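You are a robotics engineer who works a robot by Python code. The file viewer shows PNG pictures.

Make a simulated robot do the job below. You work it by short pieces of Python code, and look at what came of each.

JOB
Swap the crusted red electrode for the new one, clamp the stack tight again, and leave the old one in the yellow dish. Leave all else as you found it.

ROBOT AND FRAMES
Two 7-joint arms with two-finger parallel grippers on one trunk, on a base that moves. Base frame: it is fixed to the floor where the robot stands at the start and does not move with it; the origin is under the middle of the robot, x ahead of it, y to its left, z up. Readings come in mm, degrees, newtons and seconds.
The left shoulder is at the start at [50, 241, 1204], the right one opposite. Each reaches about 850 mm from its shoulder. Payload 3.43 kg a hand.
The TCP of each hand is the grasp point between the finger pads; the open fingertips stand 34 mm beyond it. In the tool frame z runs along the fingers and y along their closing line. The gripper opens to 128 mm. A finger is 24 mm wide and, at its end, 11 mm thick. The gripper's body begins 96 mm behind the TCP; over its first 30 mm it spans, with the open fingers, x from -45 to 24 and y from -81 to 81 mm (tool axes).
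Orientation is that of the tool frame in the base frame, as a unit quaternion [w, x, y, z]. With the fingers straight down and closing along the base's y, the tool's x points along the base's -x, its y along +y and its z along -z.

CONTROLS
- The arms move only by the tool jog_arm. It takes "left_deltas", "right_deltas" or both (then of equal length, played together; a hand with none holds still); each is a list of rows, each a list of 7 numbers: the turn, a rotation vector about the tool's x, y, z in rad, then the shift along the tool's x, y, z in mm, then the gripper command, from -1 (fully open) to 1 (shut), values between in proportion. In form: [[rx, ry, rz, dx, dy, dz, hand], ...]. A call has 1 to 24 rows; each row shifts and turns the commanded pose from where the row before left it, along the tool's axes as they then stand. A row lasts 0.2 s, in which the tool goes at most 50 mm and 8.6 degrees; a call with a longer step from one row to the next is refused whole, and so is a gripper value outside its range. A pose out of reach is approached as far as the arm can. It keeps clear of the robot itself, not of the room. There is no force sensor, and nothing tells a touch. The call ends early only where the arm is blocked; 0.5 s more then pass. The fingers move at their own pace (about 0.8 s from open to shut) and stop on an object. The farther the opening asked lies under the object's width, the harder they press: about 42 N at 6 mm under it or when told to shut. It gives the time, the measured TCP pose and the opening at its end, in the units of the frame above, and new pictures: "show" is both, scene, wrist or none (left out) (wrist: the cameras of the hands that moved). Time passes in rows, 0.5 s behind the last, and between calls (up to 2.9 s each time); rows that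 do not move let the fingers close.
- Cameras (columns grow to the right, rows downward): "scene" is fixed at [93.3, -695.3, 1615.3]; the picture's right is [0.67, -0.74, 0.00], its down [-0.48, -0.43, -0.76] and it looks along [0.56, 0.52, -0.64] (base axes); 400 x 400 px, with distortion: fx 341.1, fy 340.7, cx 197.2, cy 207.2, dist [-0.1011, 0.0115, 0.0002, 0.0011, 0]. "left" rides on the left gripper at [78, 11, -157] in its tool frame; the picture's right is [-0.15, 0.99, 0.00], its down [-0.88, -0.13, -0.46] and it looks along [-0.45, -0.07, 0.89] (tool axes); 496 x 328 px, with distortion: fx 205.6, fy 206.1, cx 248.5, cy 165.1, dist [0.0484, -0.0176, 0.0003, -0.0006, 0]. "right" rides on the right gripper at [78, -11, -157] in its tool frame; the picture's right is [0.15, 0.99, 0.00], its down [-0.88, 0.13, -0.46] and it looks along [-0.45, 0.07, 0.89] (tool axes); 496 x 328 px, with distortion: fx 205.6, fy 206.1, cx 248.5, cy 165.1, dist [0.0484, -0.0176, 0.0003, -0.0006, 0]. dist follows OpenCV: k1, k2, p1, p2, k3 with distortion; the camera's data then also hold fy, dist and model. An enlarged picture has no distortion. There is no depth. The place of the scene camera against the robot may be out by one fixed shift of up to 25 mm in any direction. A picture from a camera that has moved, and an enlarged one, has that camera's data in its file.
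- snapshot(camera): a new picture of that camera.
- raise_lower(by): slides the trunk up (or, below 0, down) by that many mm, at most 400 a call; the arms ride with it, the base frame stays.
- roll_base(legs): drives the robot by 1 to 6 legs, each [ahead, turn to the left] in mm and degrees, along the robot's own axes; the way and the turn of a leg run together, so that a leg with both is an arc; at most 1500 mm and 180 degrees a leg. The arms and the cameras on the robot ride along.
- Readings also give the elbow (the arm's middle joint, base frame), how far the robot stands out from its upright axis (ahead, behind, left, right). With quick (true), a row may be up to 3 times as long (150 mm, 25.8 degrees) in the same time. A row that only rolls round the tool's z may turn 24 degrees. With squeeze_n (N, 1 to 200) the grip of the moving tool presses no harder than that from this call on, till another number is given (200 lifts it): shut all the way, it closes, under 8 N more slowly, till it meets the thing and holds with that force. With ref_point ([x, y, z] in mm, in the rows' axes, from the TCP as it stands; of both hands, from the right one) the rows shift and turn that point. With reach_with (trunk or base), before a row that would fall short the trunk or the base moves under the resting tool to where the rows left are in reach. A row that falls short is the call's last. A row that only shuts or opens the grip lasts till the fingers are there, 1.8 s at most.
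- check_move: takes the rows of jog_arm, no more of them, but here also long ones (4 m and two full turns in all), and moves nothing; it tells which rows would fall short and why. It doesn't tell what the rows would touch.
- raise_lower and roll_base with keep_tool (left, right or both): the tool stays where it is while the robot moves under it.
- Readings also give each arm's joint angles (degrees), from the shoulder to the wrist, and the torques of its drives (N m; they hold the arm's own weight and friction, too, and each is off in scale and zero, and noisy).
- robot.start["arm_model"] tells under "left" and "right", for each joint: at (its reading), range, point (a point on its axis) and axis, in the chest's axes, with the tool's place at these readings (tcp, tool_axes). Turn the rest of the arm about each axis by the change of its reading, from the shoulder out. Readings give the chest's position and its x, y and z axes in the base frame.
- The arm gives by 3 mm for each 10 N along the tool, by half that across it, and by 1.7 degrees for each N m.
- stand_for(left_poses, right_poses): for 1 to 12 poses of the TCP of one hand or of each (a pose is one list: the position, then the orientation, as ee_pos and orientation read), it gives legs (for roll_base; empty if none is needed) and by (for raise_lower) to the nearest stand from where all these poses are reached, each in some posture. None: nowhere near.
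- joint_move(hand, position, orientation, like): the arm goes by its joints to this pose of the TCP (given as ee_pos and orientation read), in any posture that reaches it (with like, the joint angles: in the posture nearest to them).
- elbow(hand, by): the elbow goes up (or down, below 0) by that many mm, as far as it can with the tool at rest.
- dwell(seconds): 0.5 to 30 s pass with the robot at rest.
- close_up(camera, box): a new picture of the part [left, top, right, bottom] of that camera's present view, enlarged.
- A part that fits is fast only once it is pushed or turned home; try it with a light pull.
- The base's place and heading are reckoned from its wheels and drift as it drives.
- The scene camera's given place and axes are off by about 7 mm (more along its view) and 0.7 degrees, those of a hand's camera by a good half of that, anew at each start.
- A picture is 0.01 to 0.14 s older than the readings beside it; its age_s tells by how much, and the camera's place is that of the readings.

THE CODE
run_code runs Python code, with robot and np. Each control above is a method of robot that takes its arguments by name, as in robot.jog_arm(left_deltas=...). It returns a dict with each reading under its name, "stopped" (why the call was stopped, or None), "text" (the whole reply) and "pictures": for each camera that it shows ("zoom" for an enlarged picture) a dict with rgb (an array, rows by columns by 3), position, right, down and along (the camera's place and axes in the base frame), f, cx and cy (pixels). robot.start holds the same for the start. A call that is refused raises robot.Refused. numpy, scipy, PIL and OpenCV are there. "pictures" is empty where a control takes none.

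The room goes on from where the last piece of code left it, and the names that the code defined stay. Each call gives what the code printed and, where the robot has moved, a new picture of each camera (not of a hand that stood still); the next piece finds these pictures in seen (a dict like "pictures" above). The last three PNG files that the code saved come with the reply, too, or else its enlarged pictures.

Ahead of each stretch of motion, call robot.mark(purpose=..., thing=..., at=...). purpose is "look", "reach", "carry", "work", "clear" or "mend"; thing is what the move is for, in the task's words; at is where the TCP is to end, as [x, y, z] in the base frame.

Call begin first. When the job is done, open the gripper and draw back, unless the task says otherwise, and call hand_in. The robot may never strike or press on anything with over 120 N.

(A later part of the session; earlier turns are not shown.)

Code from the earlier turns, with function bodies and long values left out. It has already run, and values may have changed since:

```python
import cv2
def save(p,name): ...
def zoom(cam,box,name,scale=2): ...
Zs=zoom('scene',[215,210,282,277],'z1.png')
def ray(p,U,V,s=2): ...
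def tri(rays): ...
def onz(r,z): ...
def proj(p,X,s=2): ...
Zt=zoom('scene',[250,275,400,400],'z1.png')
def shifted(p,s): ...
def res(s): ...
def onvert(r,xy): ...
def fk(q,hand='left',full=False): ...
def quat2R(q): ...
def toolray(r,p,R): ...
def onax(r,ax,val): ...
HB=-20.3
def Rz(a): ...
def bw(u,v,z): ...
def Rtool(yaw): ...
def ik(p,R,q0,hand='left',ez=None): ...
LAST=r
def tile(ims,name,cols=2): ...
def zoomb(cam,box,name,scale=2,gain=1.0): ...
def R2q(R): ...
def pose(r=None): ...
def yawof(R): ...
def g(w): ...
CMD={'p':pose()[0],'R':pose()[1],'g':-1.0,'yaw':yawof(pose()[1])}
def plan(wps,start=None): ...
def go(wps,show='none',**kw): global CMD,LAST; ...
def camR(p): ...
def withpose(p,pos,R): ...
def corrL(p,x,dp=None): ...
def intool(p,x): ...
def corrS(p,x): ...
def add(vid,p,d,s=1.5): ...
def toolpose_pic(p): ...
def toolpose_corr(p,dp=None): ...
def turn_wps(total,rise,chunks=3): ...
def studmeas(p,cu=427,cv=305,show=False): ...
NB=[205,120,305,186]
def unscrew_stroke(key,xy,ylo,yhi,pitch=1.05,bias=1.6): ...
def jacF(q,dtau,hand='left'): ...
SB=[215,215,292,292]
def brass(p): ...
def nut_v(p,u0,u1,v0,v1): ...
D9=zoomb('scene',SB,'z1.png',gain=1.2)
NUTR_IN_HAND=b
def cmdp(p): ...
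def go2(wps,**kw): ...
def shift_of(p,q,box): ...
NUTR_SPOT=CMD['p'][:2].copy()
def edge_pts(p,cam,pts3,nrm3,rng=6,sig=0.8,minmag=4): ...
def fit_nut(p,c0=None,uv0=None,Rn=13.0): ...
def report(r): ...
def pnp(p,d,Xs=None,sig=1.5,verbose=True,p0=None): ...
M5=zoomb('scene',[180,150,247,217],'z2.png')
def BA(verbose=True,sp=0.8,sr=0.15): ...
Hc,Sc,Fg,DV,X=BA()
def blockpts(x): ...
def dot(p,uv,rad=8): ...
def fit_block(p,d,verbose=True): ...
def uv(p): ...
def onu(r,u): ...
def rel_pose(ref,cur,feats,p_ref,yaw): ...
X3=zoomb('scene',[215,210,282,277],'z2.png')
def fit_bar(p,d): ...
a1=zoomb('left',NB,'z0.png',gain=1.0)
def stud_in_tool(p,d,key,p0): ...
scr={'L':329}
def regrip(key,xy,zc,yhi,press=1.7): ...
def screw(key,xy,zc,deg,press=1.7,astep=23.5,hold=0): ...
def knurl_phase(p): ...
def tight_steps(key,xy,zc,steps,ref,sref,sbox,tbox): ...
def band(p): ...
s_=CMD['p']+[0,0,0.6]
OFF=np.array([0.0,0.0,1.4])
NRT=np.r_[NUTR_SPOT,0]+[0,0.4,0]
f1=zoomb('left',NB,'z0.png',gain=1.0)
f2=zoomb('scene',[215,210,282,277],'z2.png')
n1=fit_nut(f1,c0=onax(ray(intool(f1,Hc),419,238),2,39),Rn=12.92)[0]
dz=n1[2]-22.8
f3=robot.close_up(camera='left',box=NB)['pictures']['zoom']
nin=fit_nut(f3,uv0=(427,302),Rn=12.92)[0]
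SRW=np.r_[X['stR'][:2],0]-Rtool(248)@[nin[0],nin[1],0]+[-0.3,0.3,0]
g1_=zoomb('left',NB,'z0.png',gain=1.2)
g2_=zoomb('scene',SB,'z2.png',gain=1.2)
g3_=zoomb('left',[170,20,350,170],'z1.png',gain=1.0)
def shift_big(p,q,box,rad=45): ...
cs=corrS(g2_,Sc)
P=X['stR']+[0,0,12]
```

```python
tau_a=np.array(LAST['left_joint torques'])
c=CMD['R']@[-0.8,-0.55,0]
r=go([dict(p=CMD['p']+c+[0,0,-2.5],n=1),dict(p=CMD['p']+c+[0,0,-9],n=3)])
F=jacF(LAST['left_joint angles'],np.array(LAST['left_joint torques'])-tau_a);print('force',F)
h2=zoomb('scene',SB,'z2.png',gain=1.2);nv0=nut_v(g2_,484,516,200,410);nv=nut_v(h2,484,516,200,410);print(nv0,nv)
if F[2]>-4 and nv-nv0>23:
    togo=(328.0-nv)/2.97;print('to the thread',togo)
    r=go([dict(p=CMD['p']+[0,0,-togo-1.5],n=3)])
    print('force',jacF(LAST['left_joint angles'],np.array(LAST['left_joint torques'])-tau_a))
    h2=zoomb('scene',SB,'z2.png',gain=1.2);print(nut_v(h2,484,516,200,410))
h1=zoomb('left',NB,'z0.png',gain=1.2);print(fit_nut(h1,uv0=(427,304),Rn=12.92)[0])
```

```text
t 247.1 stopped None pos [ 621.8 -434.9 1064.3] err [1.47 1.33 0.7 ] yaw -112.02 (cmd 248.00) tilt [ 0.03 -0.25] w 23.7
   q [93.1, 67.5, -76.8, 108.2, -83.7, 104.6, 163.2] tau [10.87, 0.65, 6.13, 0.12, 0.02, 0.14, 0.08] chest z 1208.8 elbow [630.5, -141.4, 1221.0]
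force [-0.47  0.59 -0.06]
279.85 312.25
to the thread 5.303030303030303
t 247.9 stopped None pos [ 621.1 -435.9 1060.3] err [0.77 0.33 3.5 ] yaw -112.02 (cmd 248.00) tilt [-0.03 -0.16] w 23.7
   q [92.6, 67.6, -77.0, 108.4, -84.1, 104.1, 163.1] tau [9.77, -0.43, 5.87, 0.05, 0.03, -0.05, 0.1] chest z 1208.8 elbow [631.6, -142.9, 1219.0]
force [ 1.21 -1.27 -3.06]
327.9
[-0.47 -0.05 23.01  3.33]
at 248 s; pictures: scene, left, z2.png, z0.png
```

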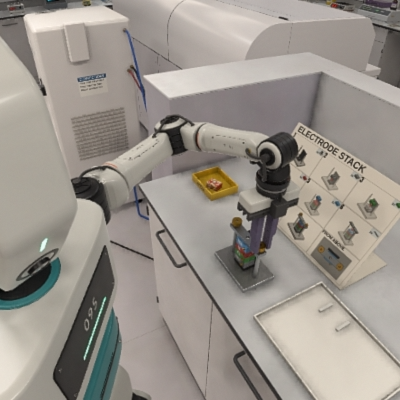

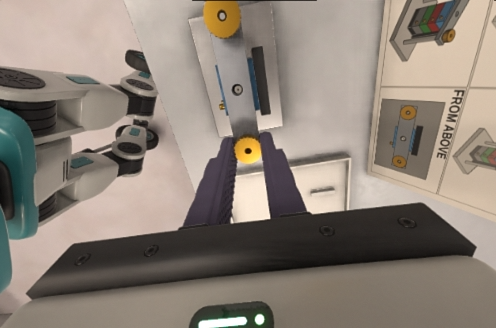

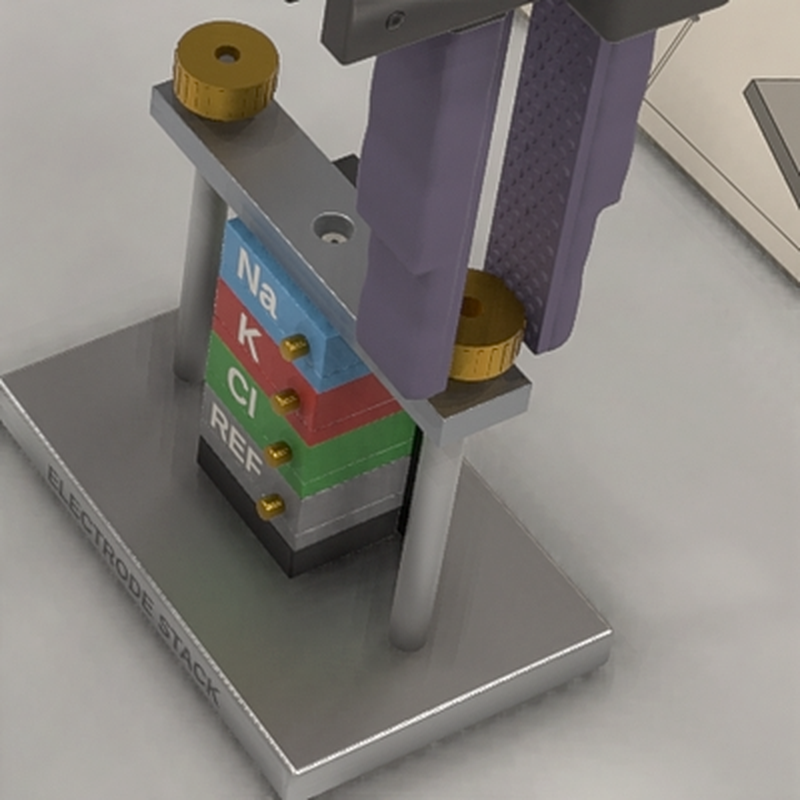

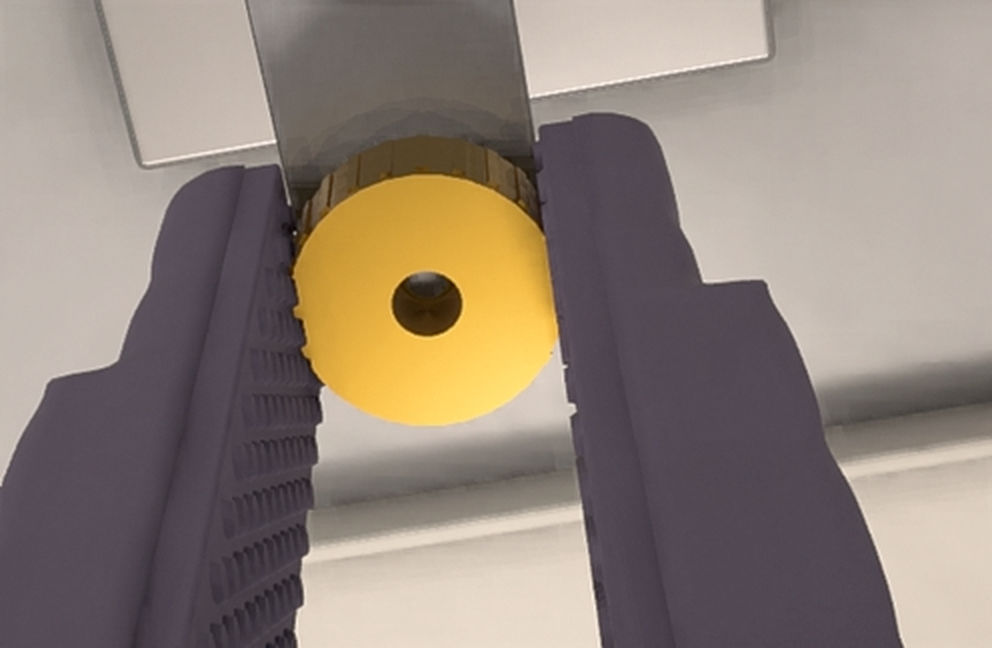

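```python
robot.mark(purpose='work',thing='right clamp nut: screw down',at=[621,-436,1055])
XYR2=CMD['p'][:2]+(CMD['R']@[-0.35,0,0])[:2];ZCR=CMD['p'][2]
r=go([dict(yaw=-82,p=np.r_[XYR2,ZCR-1.1],astep=22)]);scr['R']=330
prev=327.9
for k in range(4):
    a,s=regrip('R',XYR2,ZCR,248,press=2.0)
    nv=nut_v(s,484,516,240,410)
    if nv-prev<1.5 or LAST['stopped']: print('did not sink',nv,prev);break
    prev=nv
    n_=fit_nut(a,uv0=(427,304),Rn=12.92)[0]
    ZCR+=float(np.clip(22.5-n_[2],-0.7,0.7))*0.7
    if k<3: b=screw('R',XYR2,ZCR,330,press=2.0)
i0=zoomb('left',NB,'z1.png',gain=1.2);i2=zoomb('scene',SB,'z2.png',gain=1.2)
```

```text
t 251.4 stopped None pos [ 623.2 -435.  1057.9] err [3.   1.56 2.2 ] yaw -82.13 (cmd -82.00) tilt [ 0.09 -0.08] w 23.7
   q [89.1, 67.0, -72.3, 108.2, -84.9, 106.0, -166.9] tau [9.16, 0.09, 5.24, 0.55, 0.14, 0.16, 0.04] chest z 1205.2 elbow [627.3, -146.1, 1210.7]
t 256.2 stopped None pos [ 623.2 -435.3 1058.3] err [3.   1.26 0.42] yaw -112.02 (cmd 248.00) tilt [ 0.06 -0.1 ] w 24.3
   q [94.1, 67.7, -78.8, 108.5, -83.7, 103.5, 163.1] tau [10.82, -0.07, 5.98, 0.22, 0.3, 0.38, 0.0] chest z 1208.2 elbow [625.8, -141.2, 1223.3]
   screwed 330 nut_v 330.68 in hand [-0.22 -0.05 23.47  3.34] stud (np.float64(423.9), np.float64(277.1), 'bottom', np.float64(285.5), 'n', 113)
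t 259.6 stopped None pos [ 620.9 -435.1 1058.2] err [0.7  1.46 2.33] yaw -82.13 (cmd -82.00) tilt [ 0.09 -0.08] w 24.1
   q [89.3, 67.0, -72.7, 108.2, -85.0, 105.9, -166.7] tau [9.43, 0.12, 5.54, 0.27, 0.12, 0.26, -0.02] chest z 1205.4 elbow [627.6, -144.3, 1212.5]
t 265.4 stopped None pos [ 620.9 -435.  1058.4] err [0.7  1.56 1.93] yaw -111.86 (cmd 248.00) tilt [ 0.06 -0.09] w 24.8
   q [95.2, 67.6, -79.9, 108.3, -83.4, 103.4, 163.3] tau [9.23, -0.06, 5.12, 0.5, 0.45, 0.53, -0.01] chest z 1207.2 elbow [628.7, -142.3, 1222.0]
   screwed 660 nut_v 333.22 in hand [-0.2  -0.03 23.42  3.34] stud (np.float64(425.7), np.float64(281.5), 'bottom', np.float64(295.5), 'n', 218)
t 268.9 stopped None pos [ 621.6 -435.5 1057.6] err [1.4  1.06 3.13] yaw -81.81 (cmd -82.00) tilt [ 0.09 -0.08] w 24.7
   q [89.2, 67.2, -72.7, 108.3, -85.0, 105.7, -166.5] tau [9.43, 0.79, 5.36, 0.54, 0.44, 0.56, 0.01] chest z 1207.0 elbow [626.9, -145.0, 1212.1]
t 274.0 stopped None pos [ 621.7 -435.2 1057.1] err [1.5  1.36 2.03] yaw -111.86 (cmd 248.00) tilt [ 0.32 -0.06] w 24.6
   q [94.5, 67.9, -79.7, 108.7, -83.9, 103.0, 163.4] tau [10.67, -1.35, 5.7, 0.32, 0.46, 0.51, 0.12] chest z 1208.2 elbow [629.9, -141.4, 1225.3]
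   screwed 990 nut_v 335.59 in hand [-0.66 -0.04 23.03  3.33] stud (np.float64(426.9), np.float64(292.0), 'bottom', np.float64(309.5), 'n', 306)
t 277.5 stopped None pos [ 622.8 -434.8 1057.7] err [2.6  1.76 4.52] yaw -82.13 (cmd -82.00) tilt [0.16 0.01] w 24.6
   q [89.2, 67.3, -73.4, 108.6, -85.2, 105.1, -166.8] tau [9.44, 0.97, 5.39, 0.58, 0.57, 0.64, -0.02] chest z 1207.9 elbow [628.3, -144.9, 1214.3]
t 282.6 stopped None pos [ 623.1 -434.6 1057.7] err [2.9  1.96 3.92] yaw -111.76 (cmd 248.00) tilt [0.25 0.03] w 24.8
   q [93.4, 67.9, -78.6, 108.7, -84.2, 103.2, 163.4] tau [10.8, -0.99, 5.99, 0.57, 0.45, 0.4, 0.1] chest z 1209.6 elbow [625.8, -142.8, 1221.0]
   screwed 1320 nut_v 338.19 in hand [-0.82 -0.05 22.9   3.33] stud (np.float64(427.4), np.float64(297.7), 'bottom', np.float64(317.5), 'n', 337)
at 283 s; pictures: scene, left, z0.png, z1.png, z2.png
```

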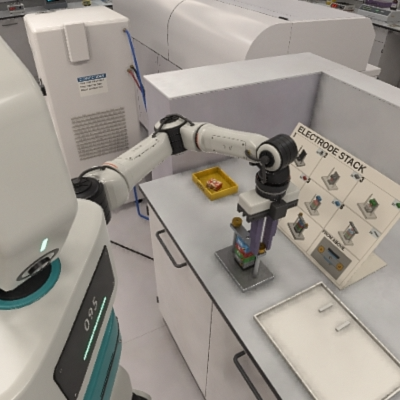

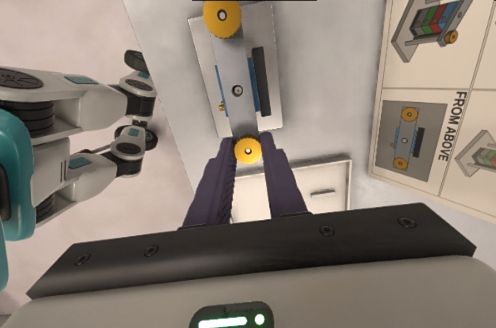

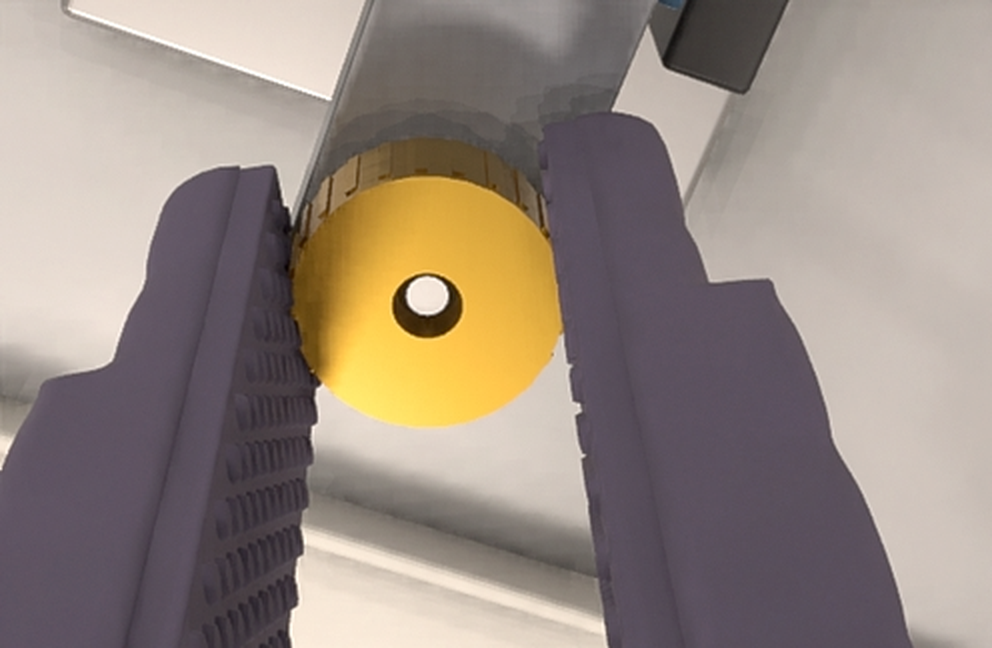

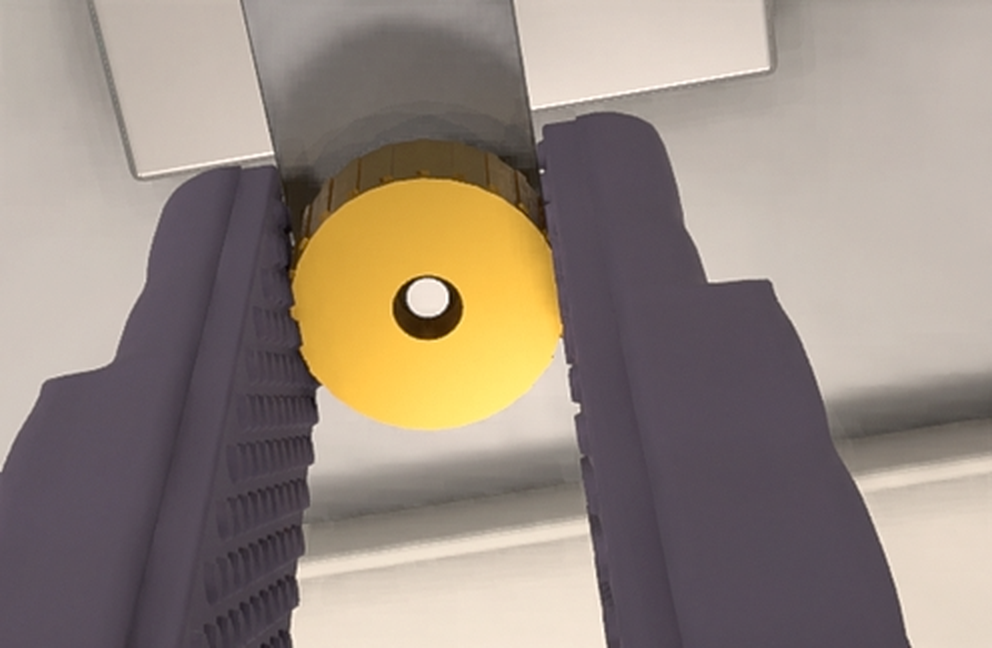

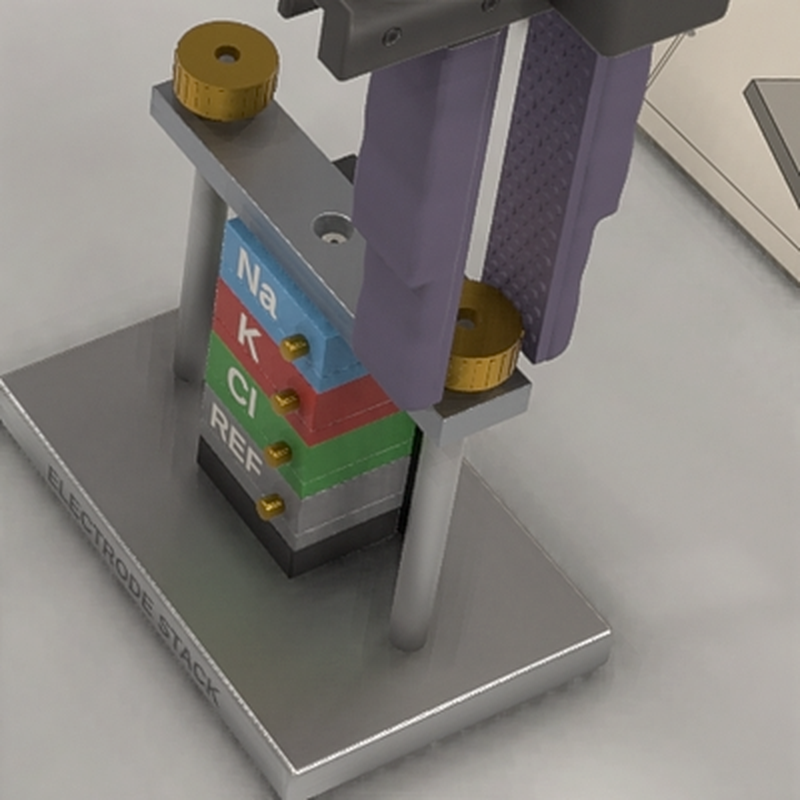

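```python
bands=[band(i0)]
b=screw('R',XYR2,ZCR,80,press=2.0,astep=16)
t7=LAST['left_joint torques'][6]
for k in range(10):
    if t7<-0.36 or LAST['stopped']: break
    dg=16 if t7>-0.08 else 8
    b=screw('R',XYR2,ZCR,dg,press=2.0,astep=8 if dg>10 else 4,hold=1)
    s=robot.close_up(camera='scene',box=SB)['pictures']['zoom']
    t7=LAST['left_joint torques'][6];lag=(yawof(pose()[1])-CMD['yaw']+180)%360-180
    pl=shift_of(i2,s,(560,600,630,690))[0]
    print('>> screwed',scr['R'],'tau7',t7,'lag %.2f'%lag,'plate',pl,'nutL',shift_of(i2,s,(165,12,290,70))[0])
    bands.append(band(b))
    if np.abs(pl).max()>4: break
tile([bands[0]]+bands[-2:],'z1.png',cols=1);j2=zoomb('scene',SB,'z2.png',gain=1.2)
```

```text
t 284.0 stopped None pos [ 622.4 -436.3 1055. ] err [2.2  0.26 2.32] yaw 168.29 (cmd 168.00) tilt [ 0.1  -0.13] w 24.8
   q [93.4, 67.7, -78.1, 108.4, -84.0, 103.6, 83.4] tau [9.4, -0.02, 5.84, 0.77, 0.46, 0.35, 0.02] chest z 1205.3 elbow [627.4, -144.6, 1215.6]
t 284.9 stopped None pos [ 622.3 -436.4 1054.9] err [2.1  0.16 2.27] yaw 152.46 (cmd 152.00) tilt [ 0.17 -0.28] w 24.8
   q [92.7, 67.7, -77.3, 108.6, -84.3, 103.8, 67.7] tau [9.38, 0.08, 5.4, 0.49, 0.61, 0.64, -0.03] chest z 1205.2 elbow [628.4, -142.6, 1215.4]
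>> screwed 1416 tau7 -0.03 lag 0.46 plate [0.01 0.  ] nutL [ 0.02 -0.02]
t 285.7 stopped None pos [ 622.2 -436.5 1054.9] err [2.   0.06 2.31] yaw 136.31 (cmd 136.00) tilt [ 0.02 -0.26] w 24.8
   q [92.0, 67.7, -76.4, 108.6, -84.4, 104.0, 51.5] tau [9.23, -0.44, 5.37, 0.61, 0.61, 0.74, -0.07] chest z 1205.3 elbow [625.7, -145.7, 1216.2]
>> screwed 1432 tau7 -0.07 lag 0.31 plate [0.02 0.01] nutL [ 0.01 -0.02]
t 286.4 stopped None pos [ 622.1 -436.6 1054.8] err [ 1.9  -0.04  2.26] yaw 120.82 (cmd 120.00) tilt [-0.07 -0.36] w 24.8
   q [91.3, 67.8, -76.2, 108.7, -84.7, 103.7, 35.9] tau [9.75, -0.33, 5.24, 0.76, 0.58, 0.97, -0.17] chest z 1209.1 elbow [625.8, -144.4, 1214.2]
>> screwed 1448 tau7 -0.17 lag 0.82 plate [0.02 0.  ] nutL [ 0.03 -0.02]
t 287.1 stopped None pos [ 621.9 -436.6 1054.8] err [ 1.7  -0.04  2.28] yaw 112.84 (cmd 112.00) tilt [ 0.16 -0.38] w 24.8
   q [91.0, 67.8, -75.8, 108.9, -84.9, 103.8, 28.2] tau [9.29, 0.07, 5.46, 0.73, 0.69, 0.74, -0.33] chest z 1209.1 elbow [628.0, -139.7, 1214.0]
>> screwed 1456 tau7 -0.33 lag 0.84 plate [0.02 0.01] nutL [ 0. -0.]
t 287.7 stopped None pos [ 621.9 -436.6 1054.8] err [ 1.7  -0.04  2.3 ] yaw 105.27 (cmd 104.00) tilt [ 0.13 -0.39] w 24.8
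   q [90.7, 67.7, -75.4, 108.8, -84.9, 103.9, 20.4] tau [9.62, -0.7, 5.68, 0.93, 0.62, 0.79, -0.54] chest z 1209.1 elbow [628.6, -143.5, 1214.3]
>> screwed 1464 tau7 -0.54 lag 1.27 plate [0.02 0.01] nutL [-0.02 -0.02]
at 288 s; pictures: scene, left, z0.png, z1.png, z2.png
```

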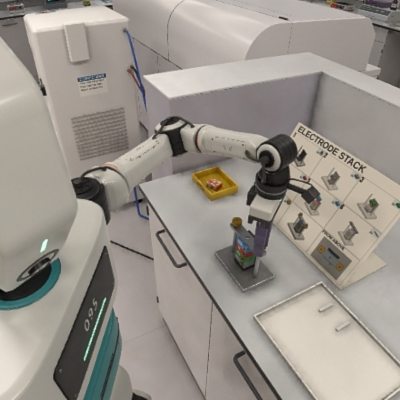

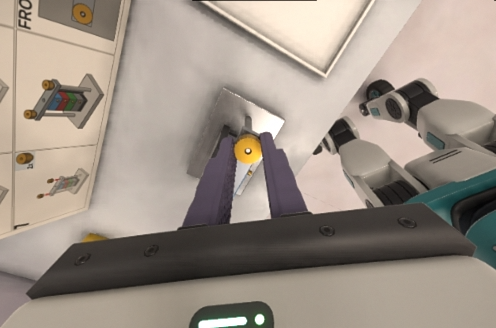

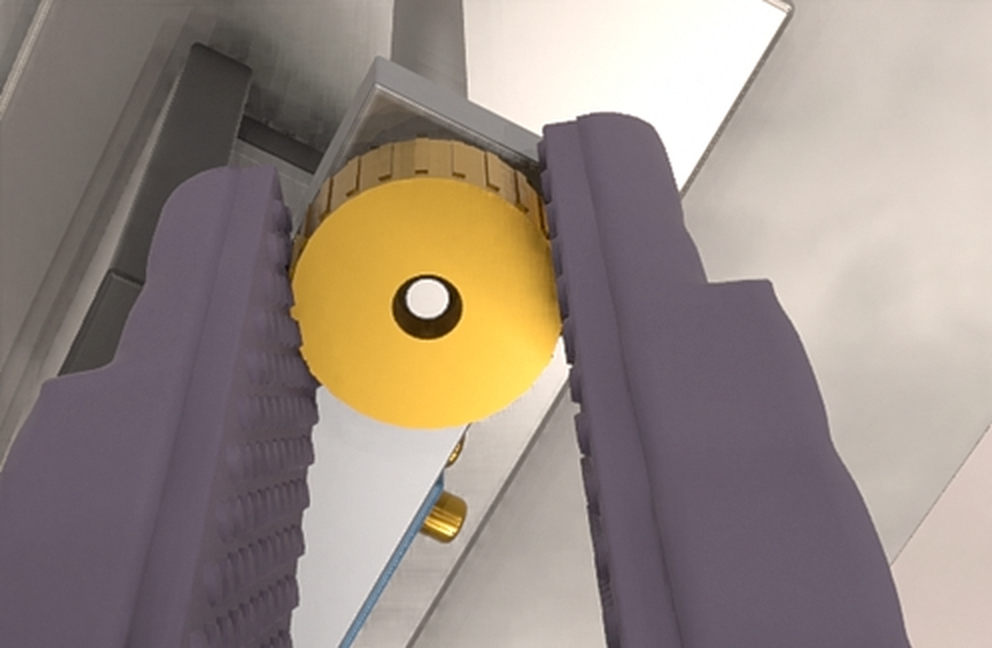

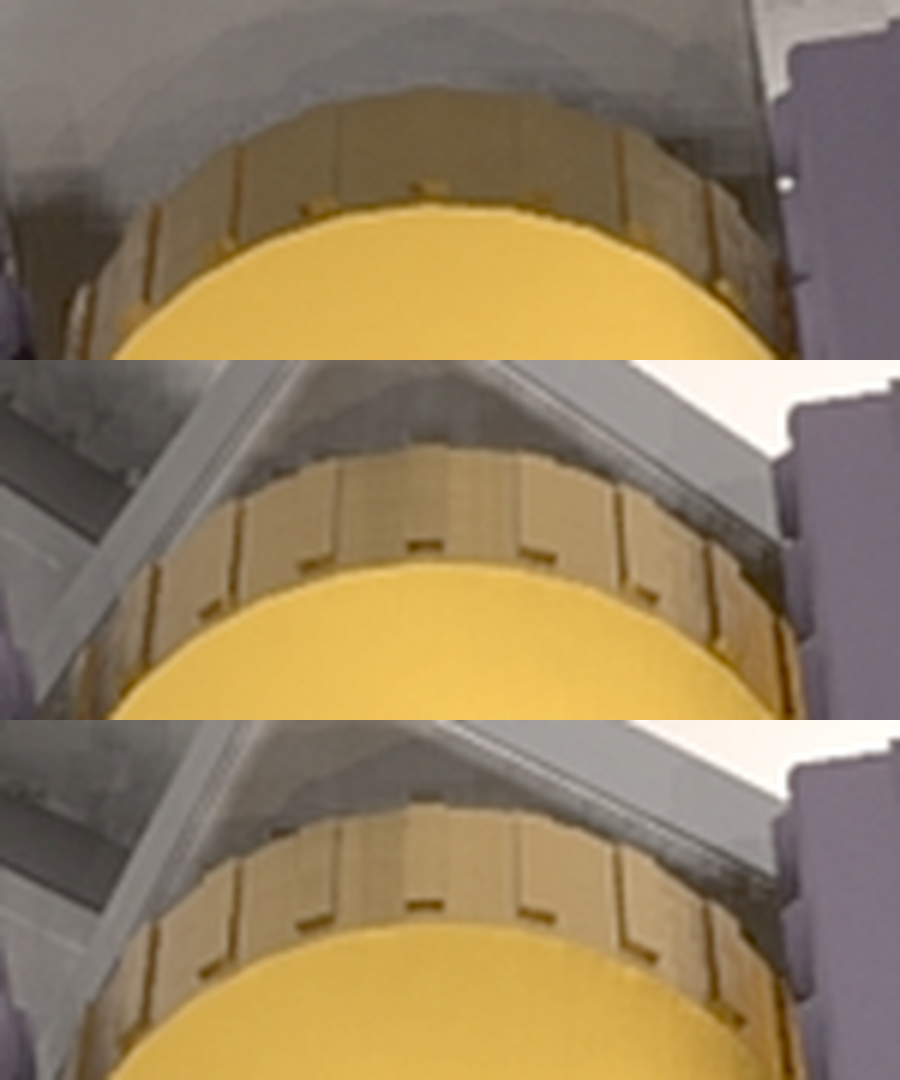

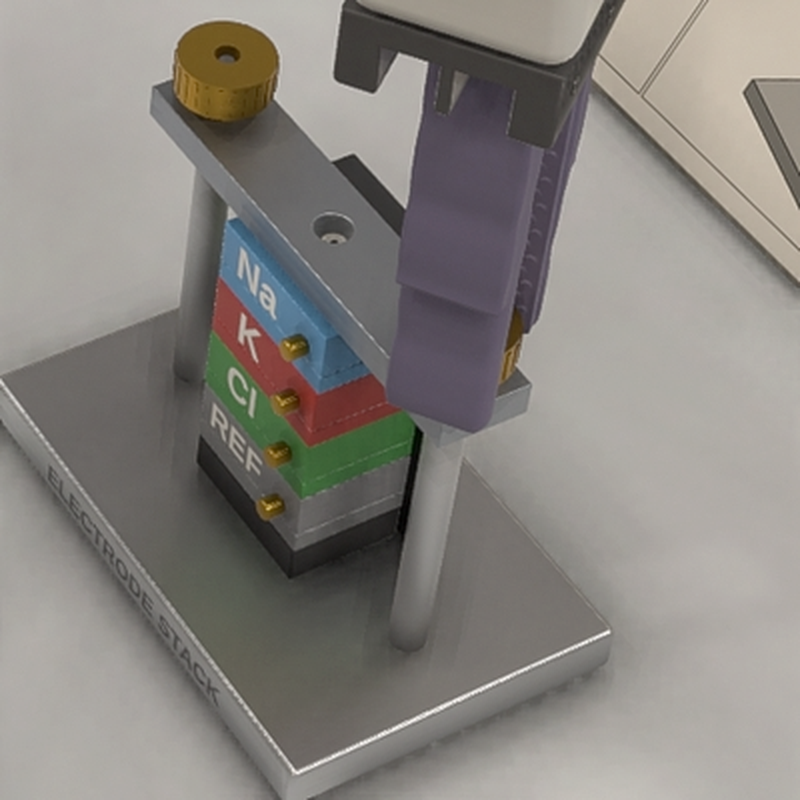

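```python
endp=bw(-110,-20,1135)
robot.mark(purpose='clear',thing='right clamp nut and the stack',at=[endp[0],endp[1],endp[2]])
s_=CMD['p']+[0,0,0.6]
r=go([dict(p=s_,g=g(40),n=1,hold=2),dict(p=s_+[0,0,36],n=2),dict(p=cmdp(bw(-45,-40,1122)),yaw=90,g=g(90),n=2),dict(p=cmdp(endp),yaw=74,g=-1.0,n=3)])
k0=zoomb('scene',[215,210,282,277],'z0.png');k1=zoomb('scene',[180,150,247,217],'z1.png');k2=zoomb('left',[60,60,260,220],'z2.png')
for nm,bx in [('nutL top',(195,76,332,135)),('nutL hole',(240,105,290,140)),('wall',(385,228,440,262)),('nutR',(465,375,612,470)),('nutR hole',(515,408,565,448)),('postR',(445,680,530,790)),('barRend',(500,515,625,580))]: print(nm,shift_of(Zs,k0,bx))
k3=robot.close_up(camera='scene',box=[250,275,400,400])['pictures']['zoom']
print('tray',shift_of(Zt,k3,(320,85,400,140)),'card',shift_of(Zt,k3,(400,10,520,150)),'dish',shift_of(M5,k1,(130,270,230,400)))
```

```text
t 290.6 stopped None pos [ 527.3 -364.7 1134.8] err [0.61 1.99 1.2 ] yaw 74.31 (cmd 74.00) tilt [0.27 0.21] w 127.4
   q [103.5, 72.8, -67.8, 126.5, -64.2, 115.0, 8.0] tau [7.99, -1.76, 4.77, -1.66, 0.15, 0.27, 0.15] chest z 1204.7 elbow [621.0, -109.8, 1237.4]
nutL top (array([-1.59,  0.41]), 0.5238897204399109)
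nutL hole (array([21.79, 50.28]), 0.36607086658477783)
wall (array([-2.49,  0.39]), 0.9919379353523254)
nutR (array([-2.05,  0.18]), 0.9923340678215027)
nutR hole (array([-1.99,  0.24]), 0.9933521151542664)
postR (array([-1.84,  0.55]), 0.9976812601089478)
barRend (array([-3.13,  0.92]), 0.9824350476264954)
tray (array([ 0.05, -0.02]), 0.9893271923065186) card (array([ 0.01, -0.03]), 0.9953600168228149) dish (array([ 55.24, -26.1 ]), 0.19253282248973846)
at 291 s; pictures: scene, left, z0.png, z1.png, z2.png
```

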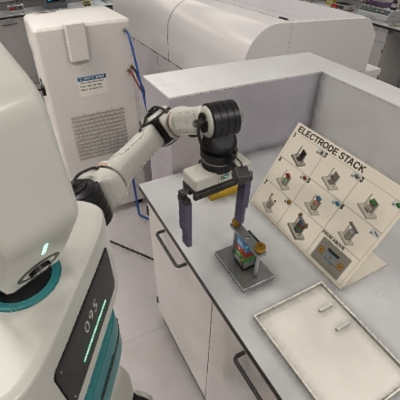

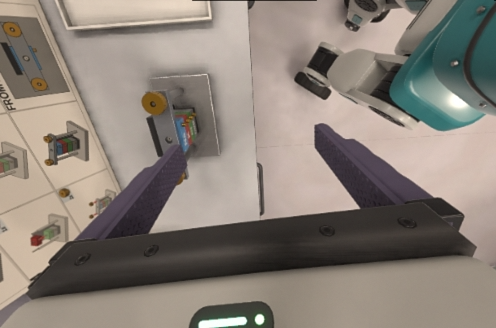

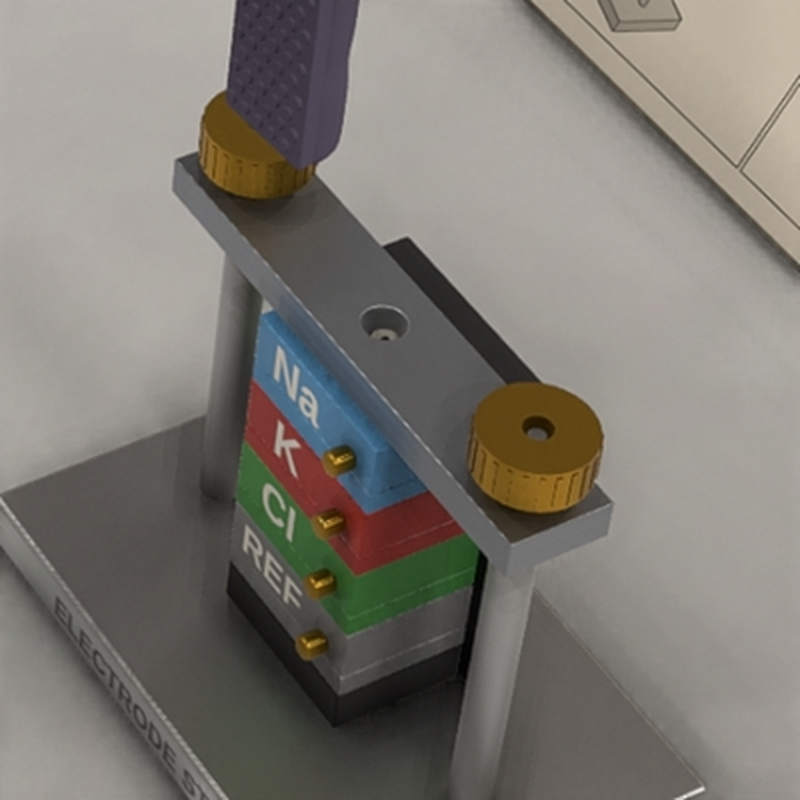

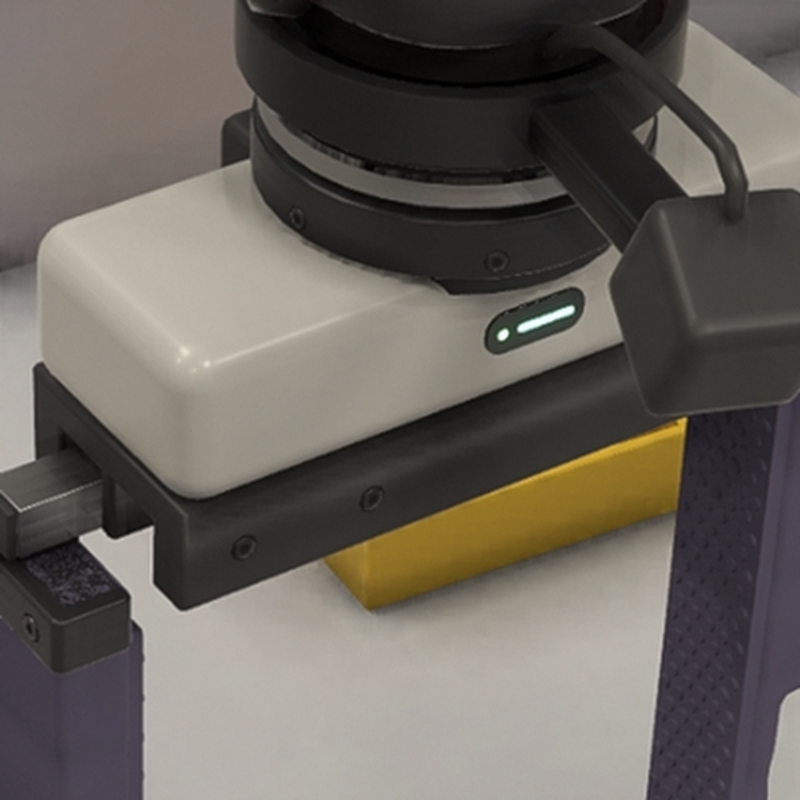

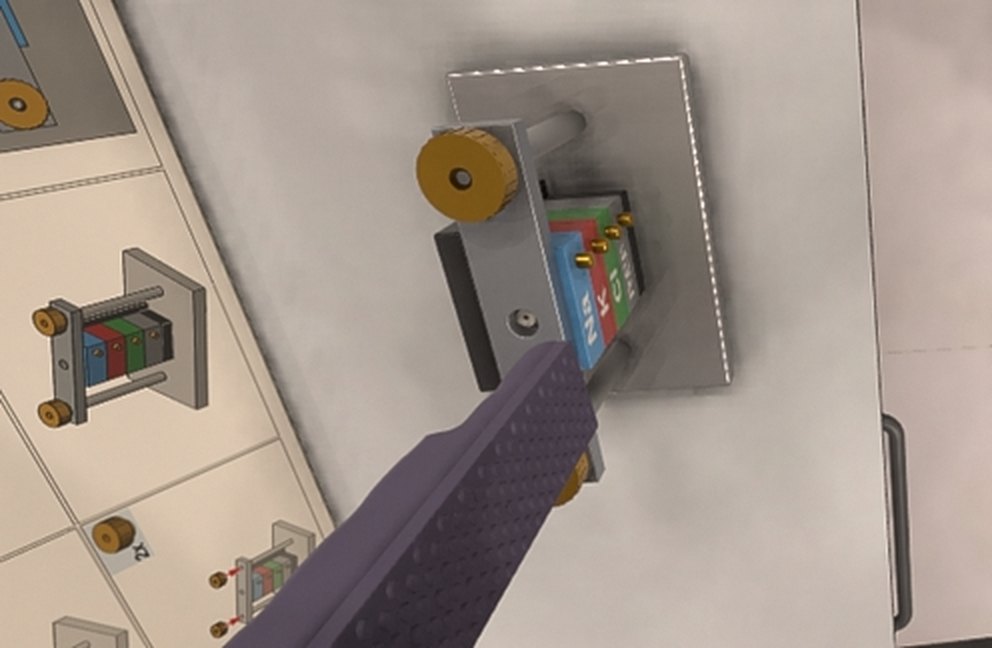

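Request:
hand_in()

```text
Handed in.
```

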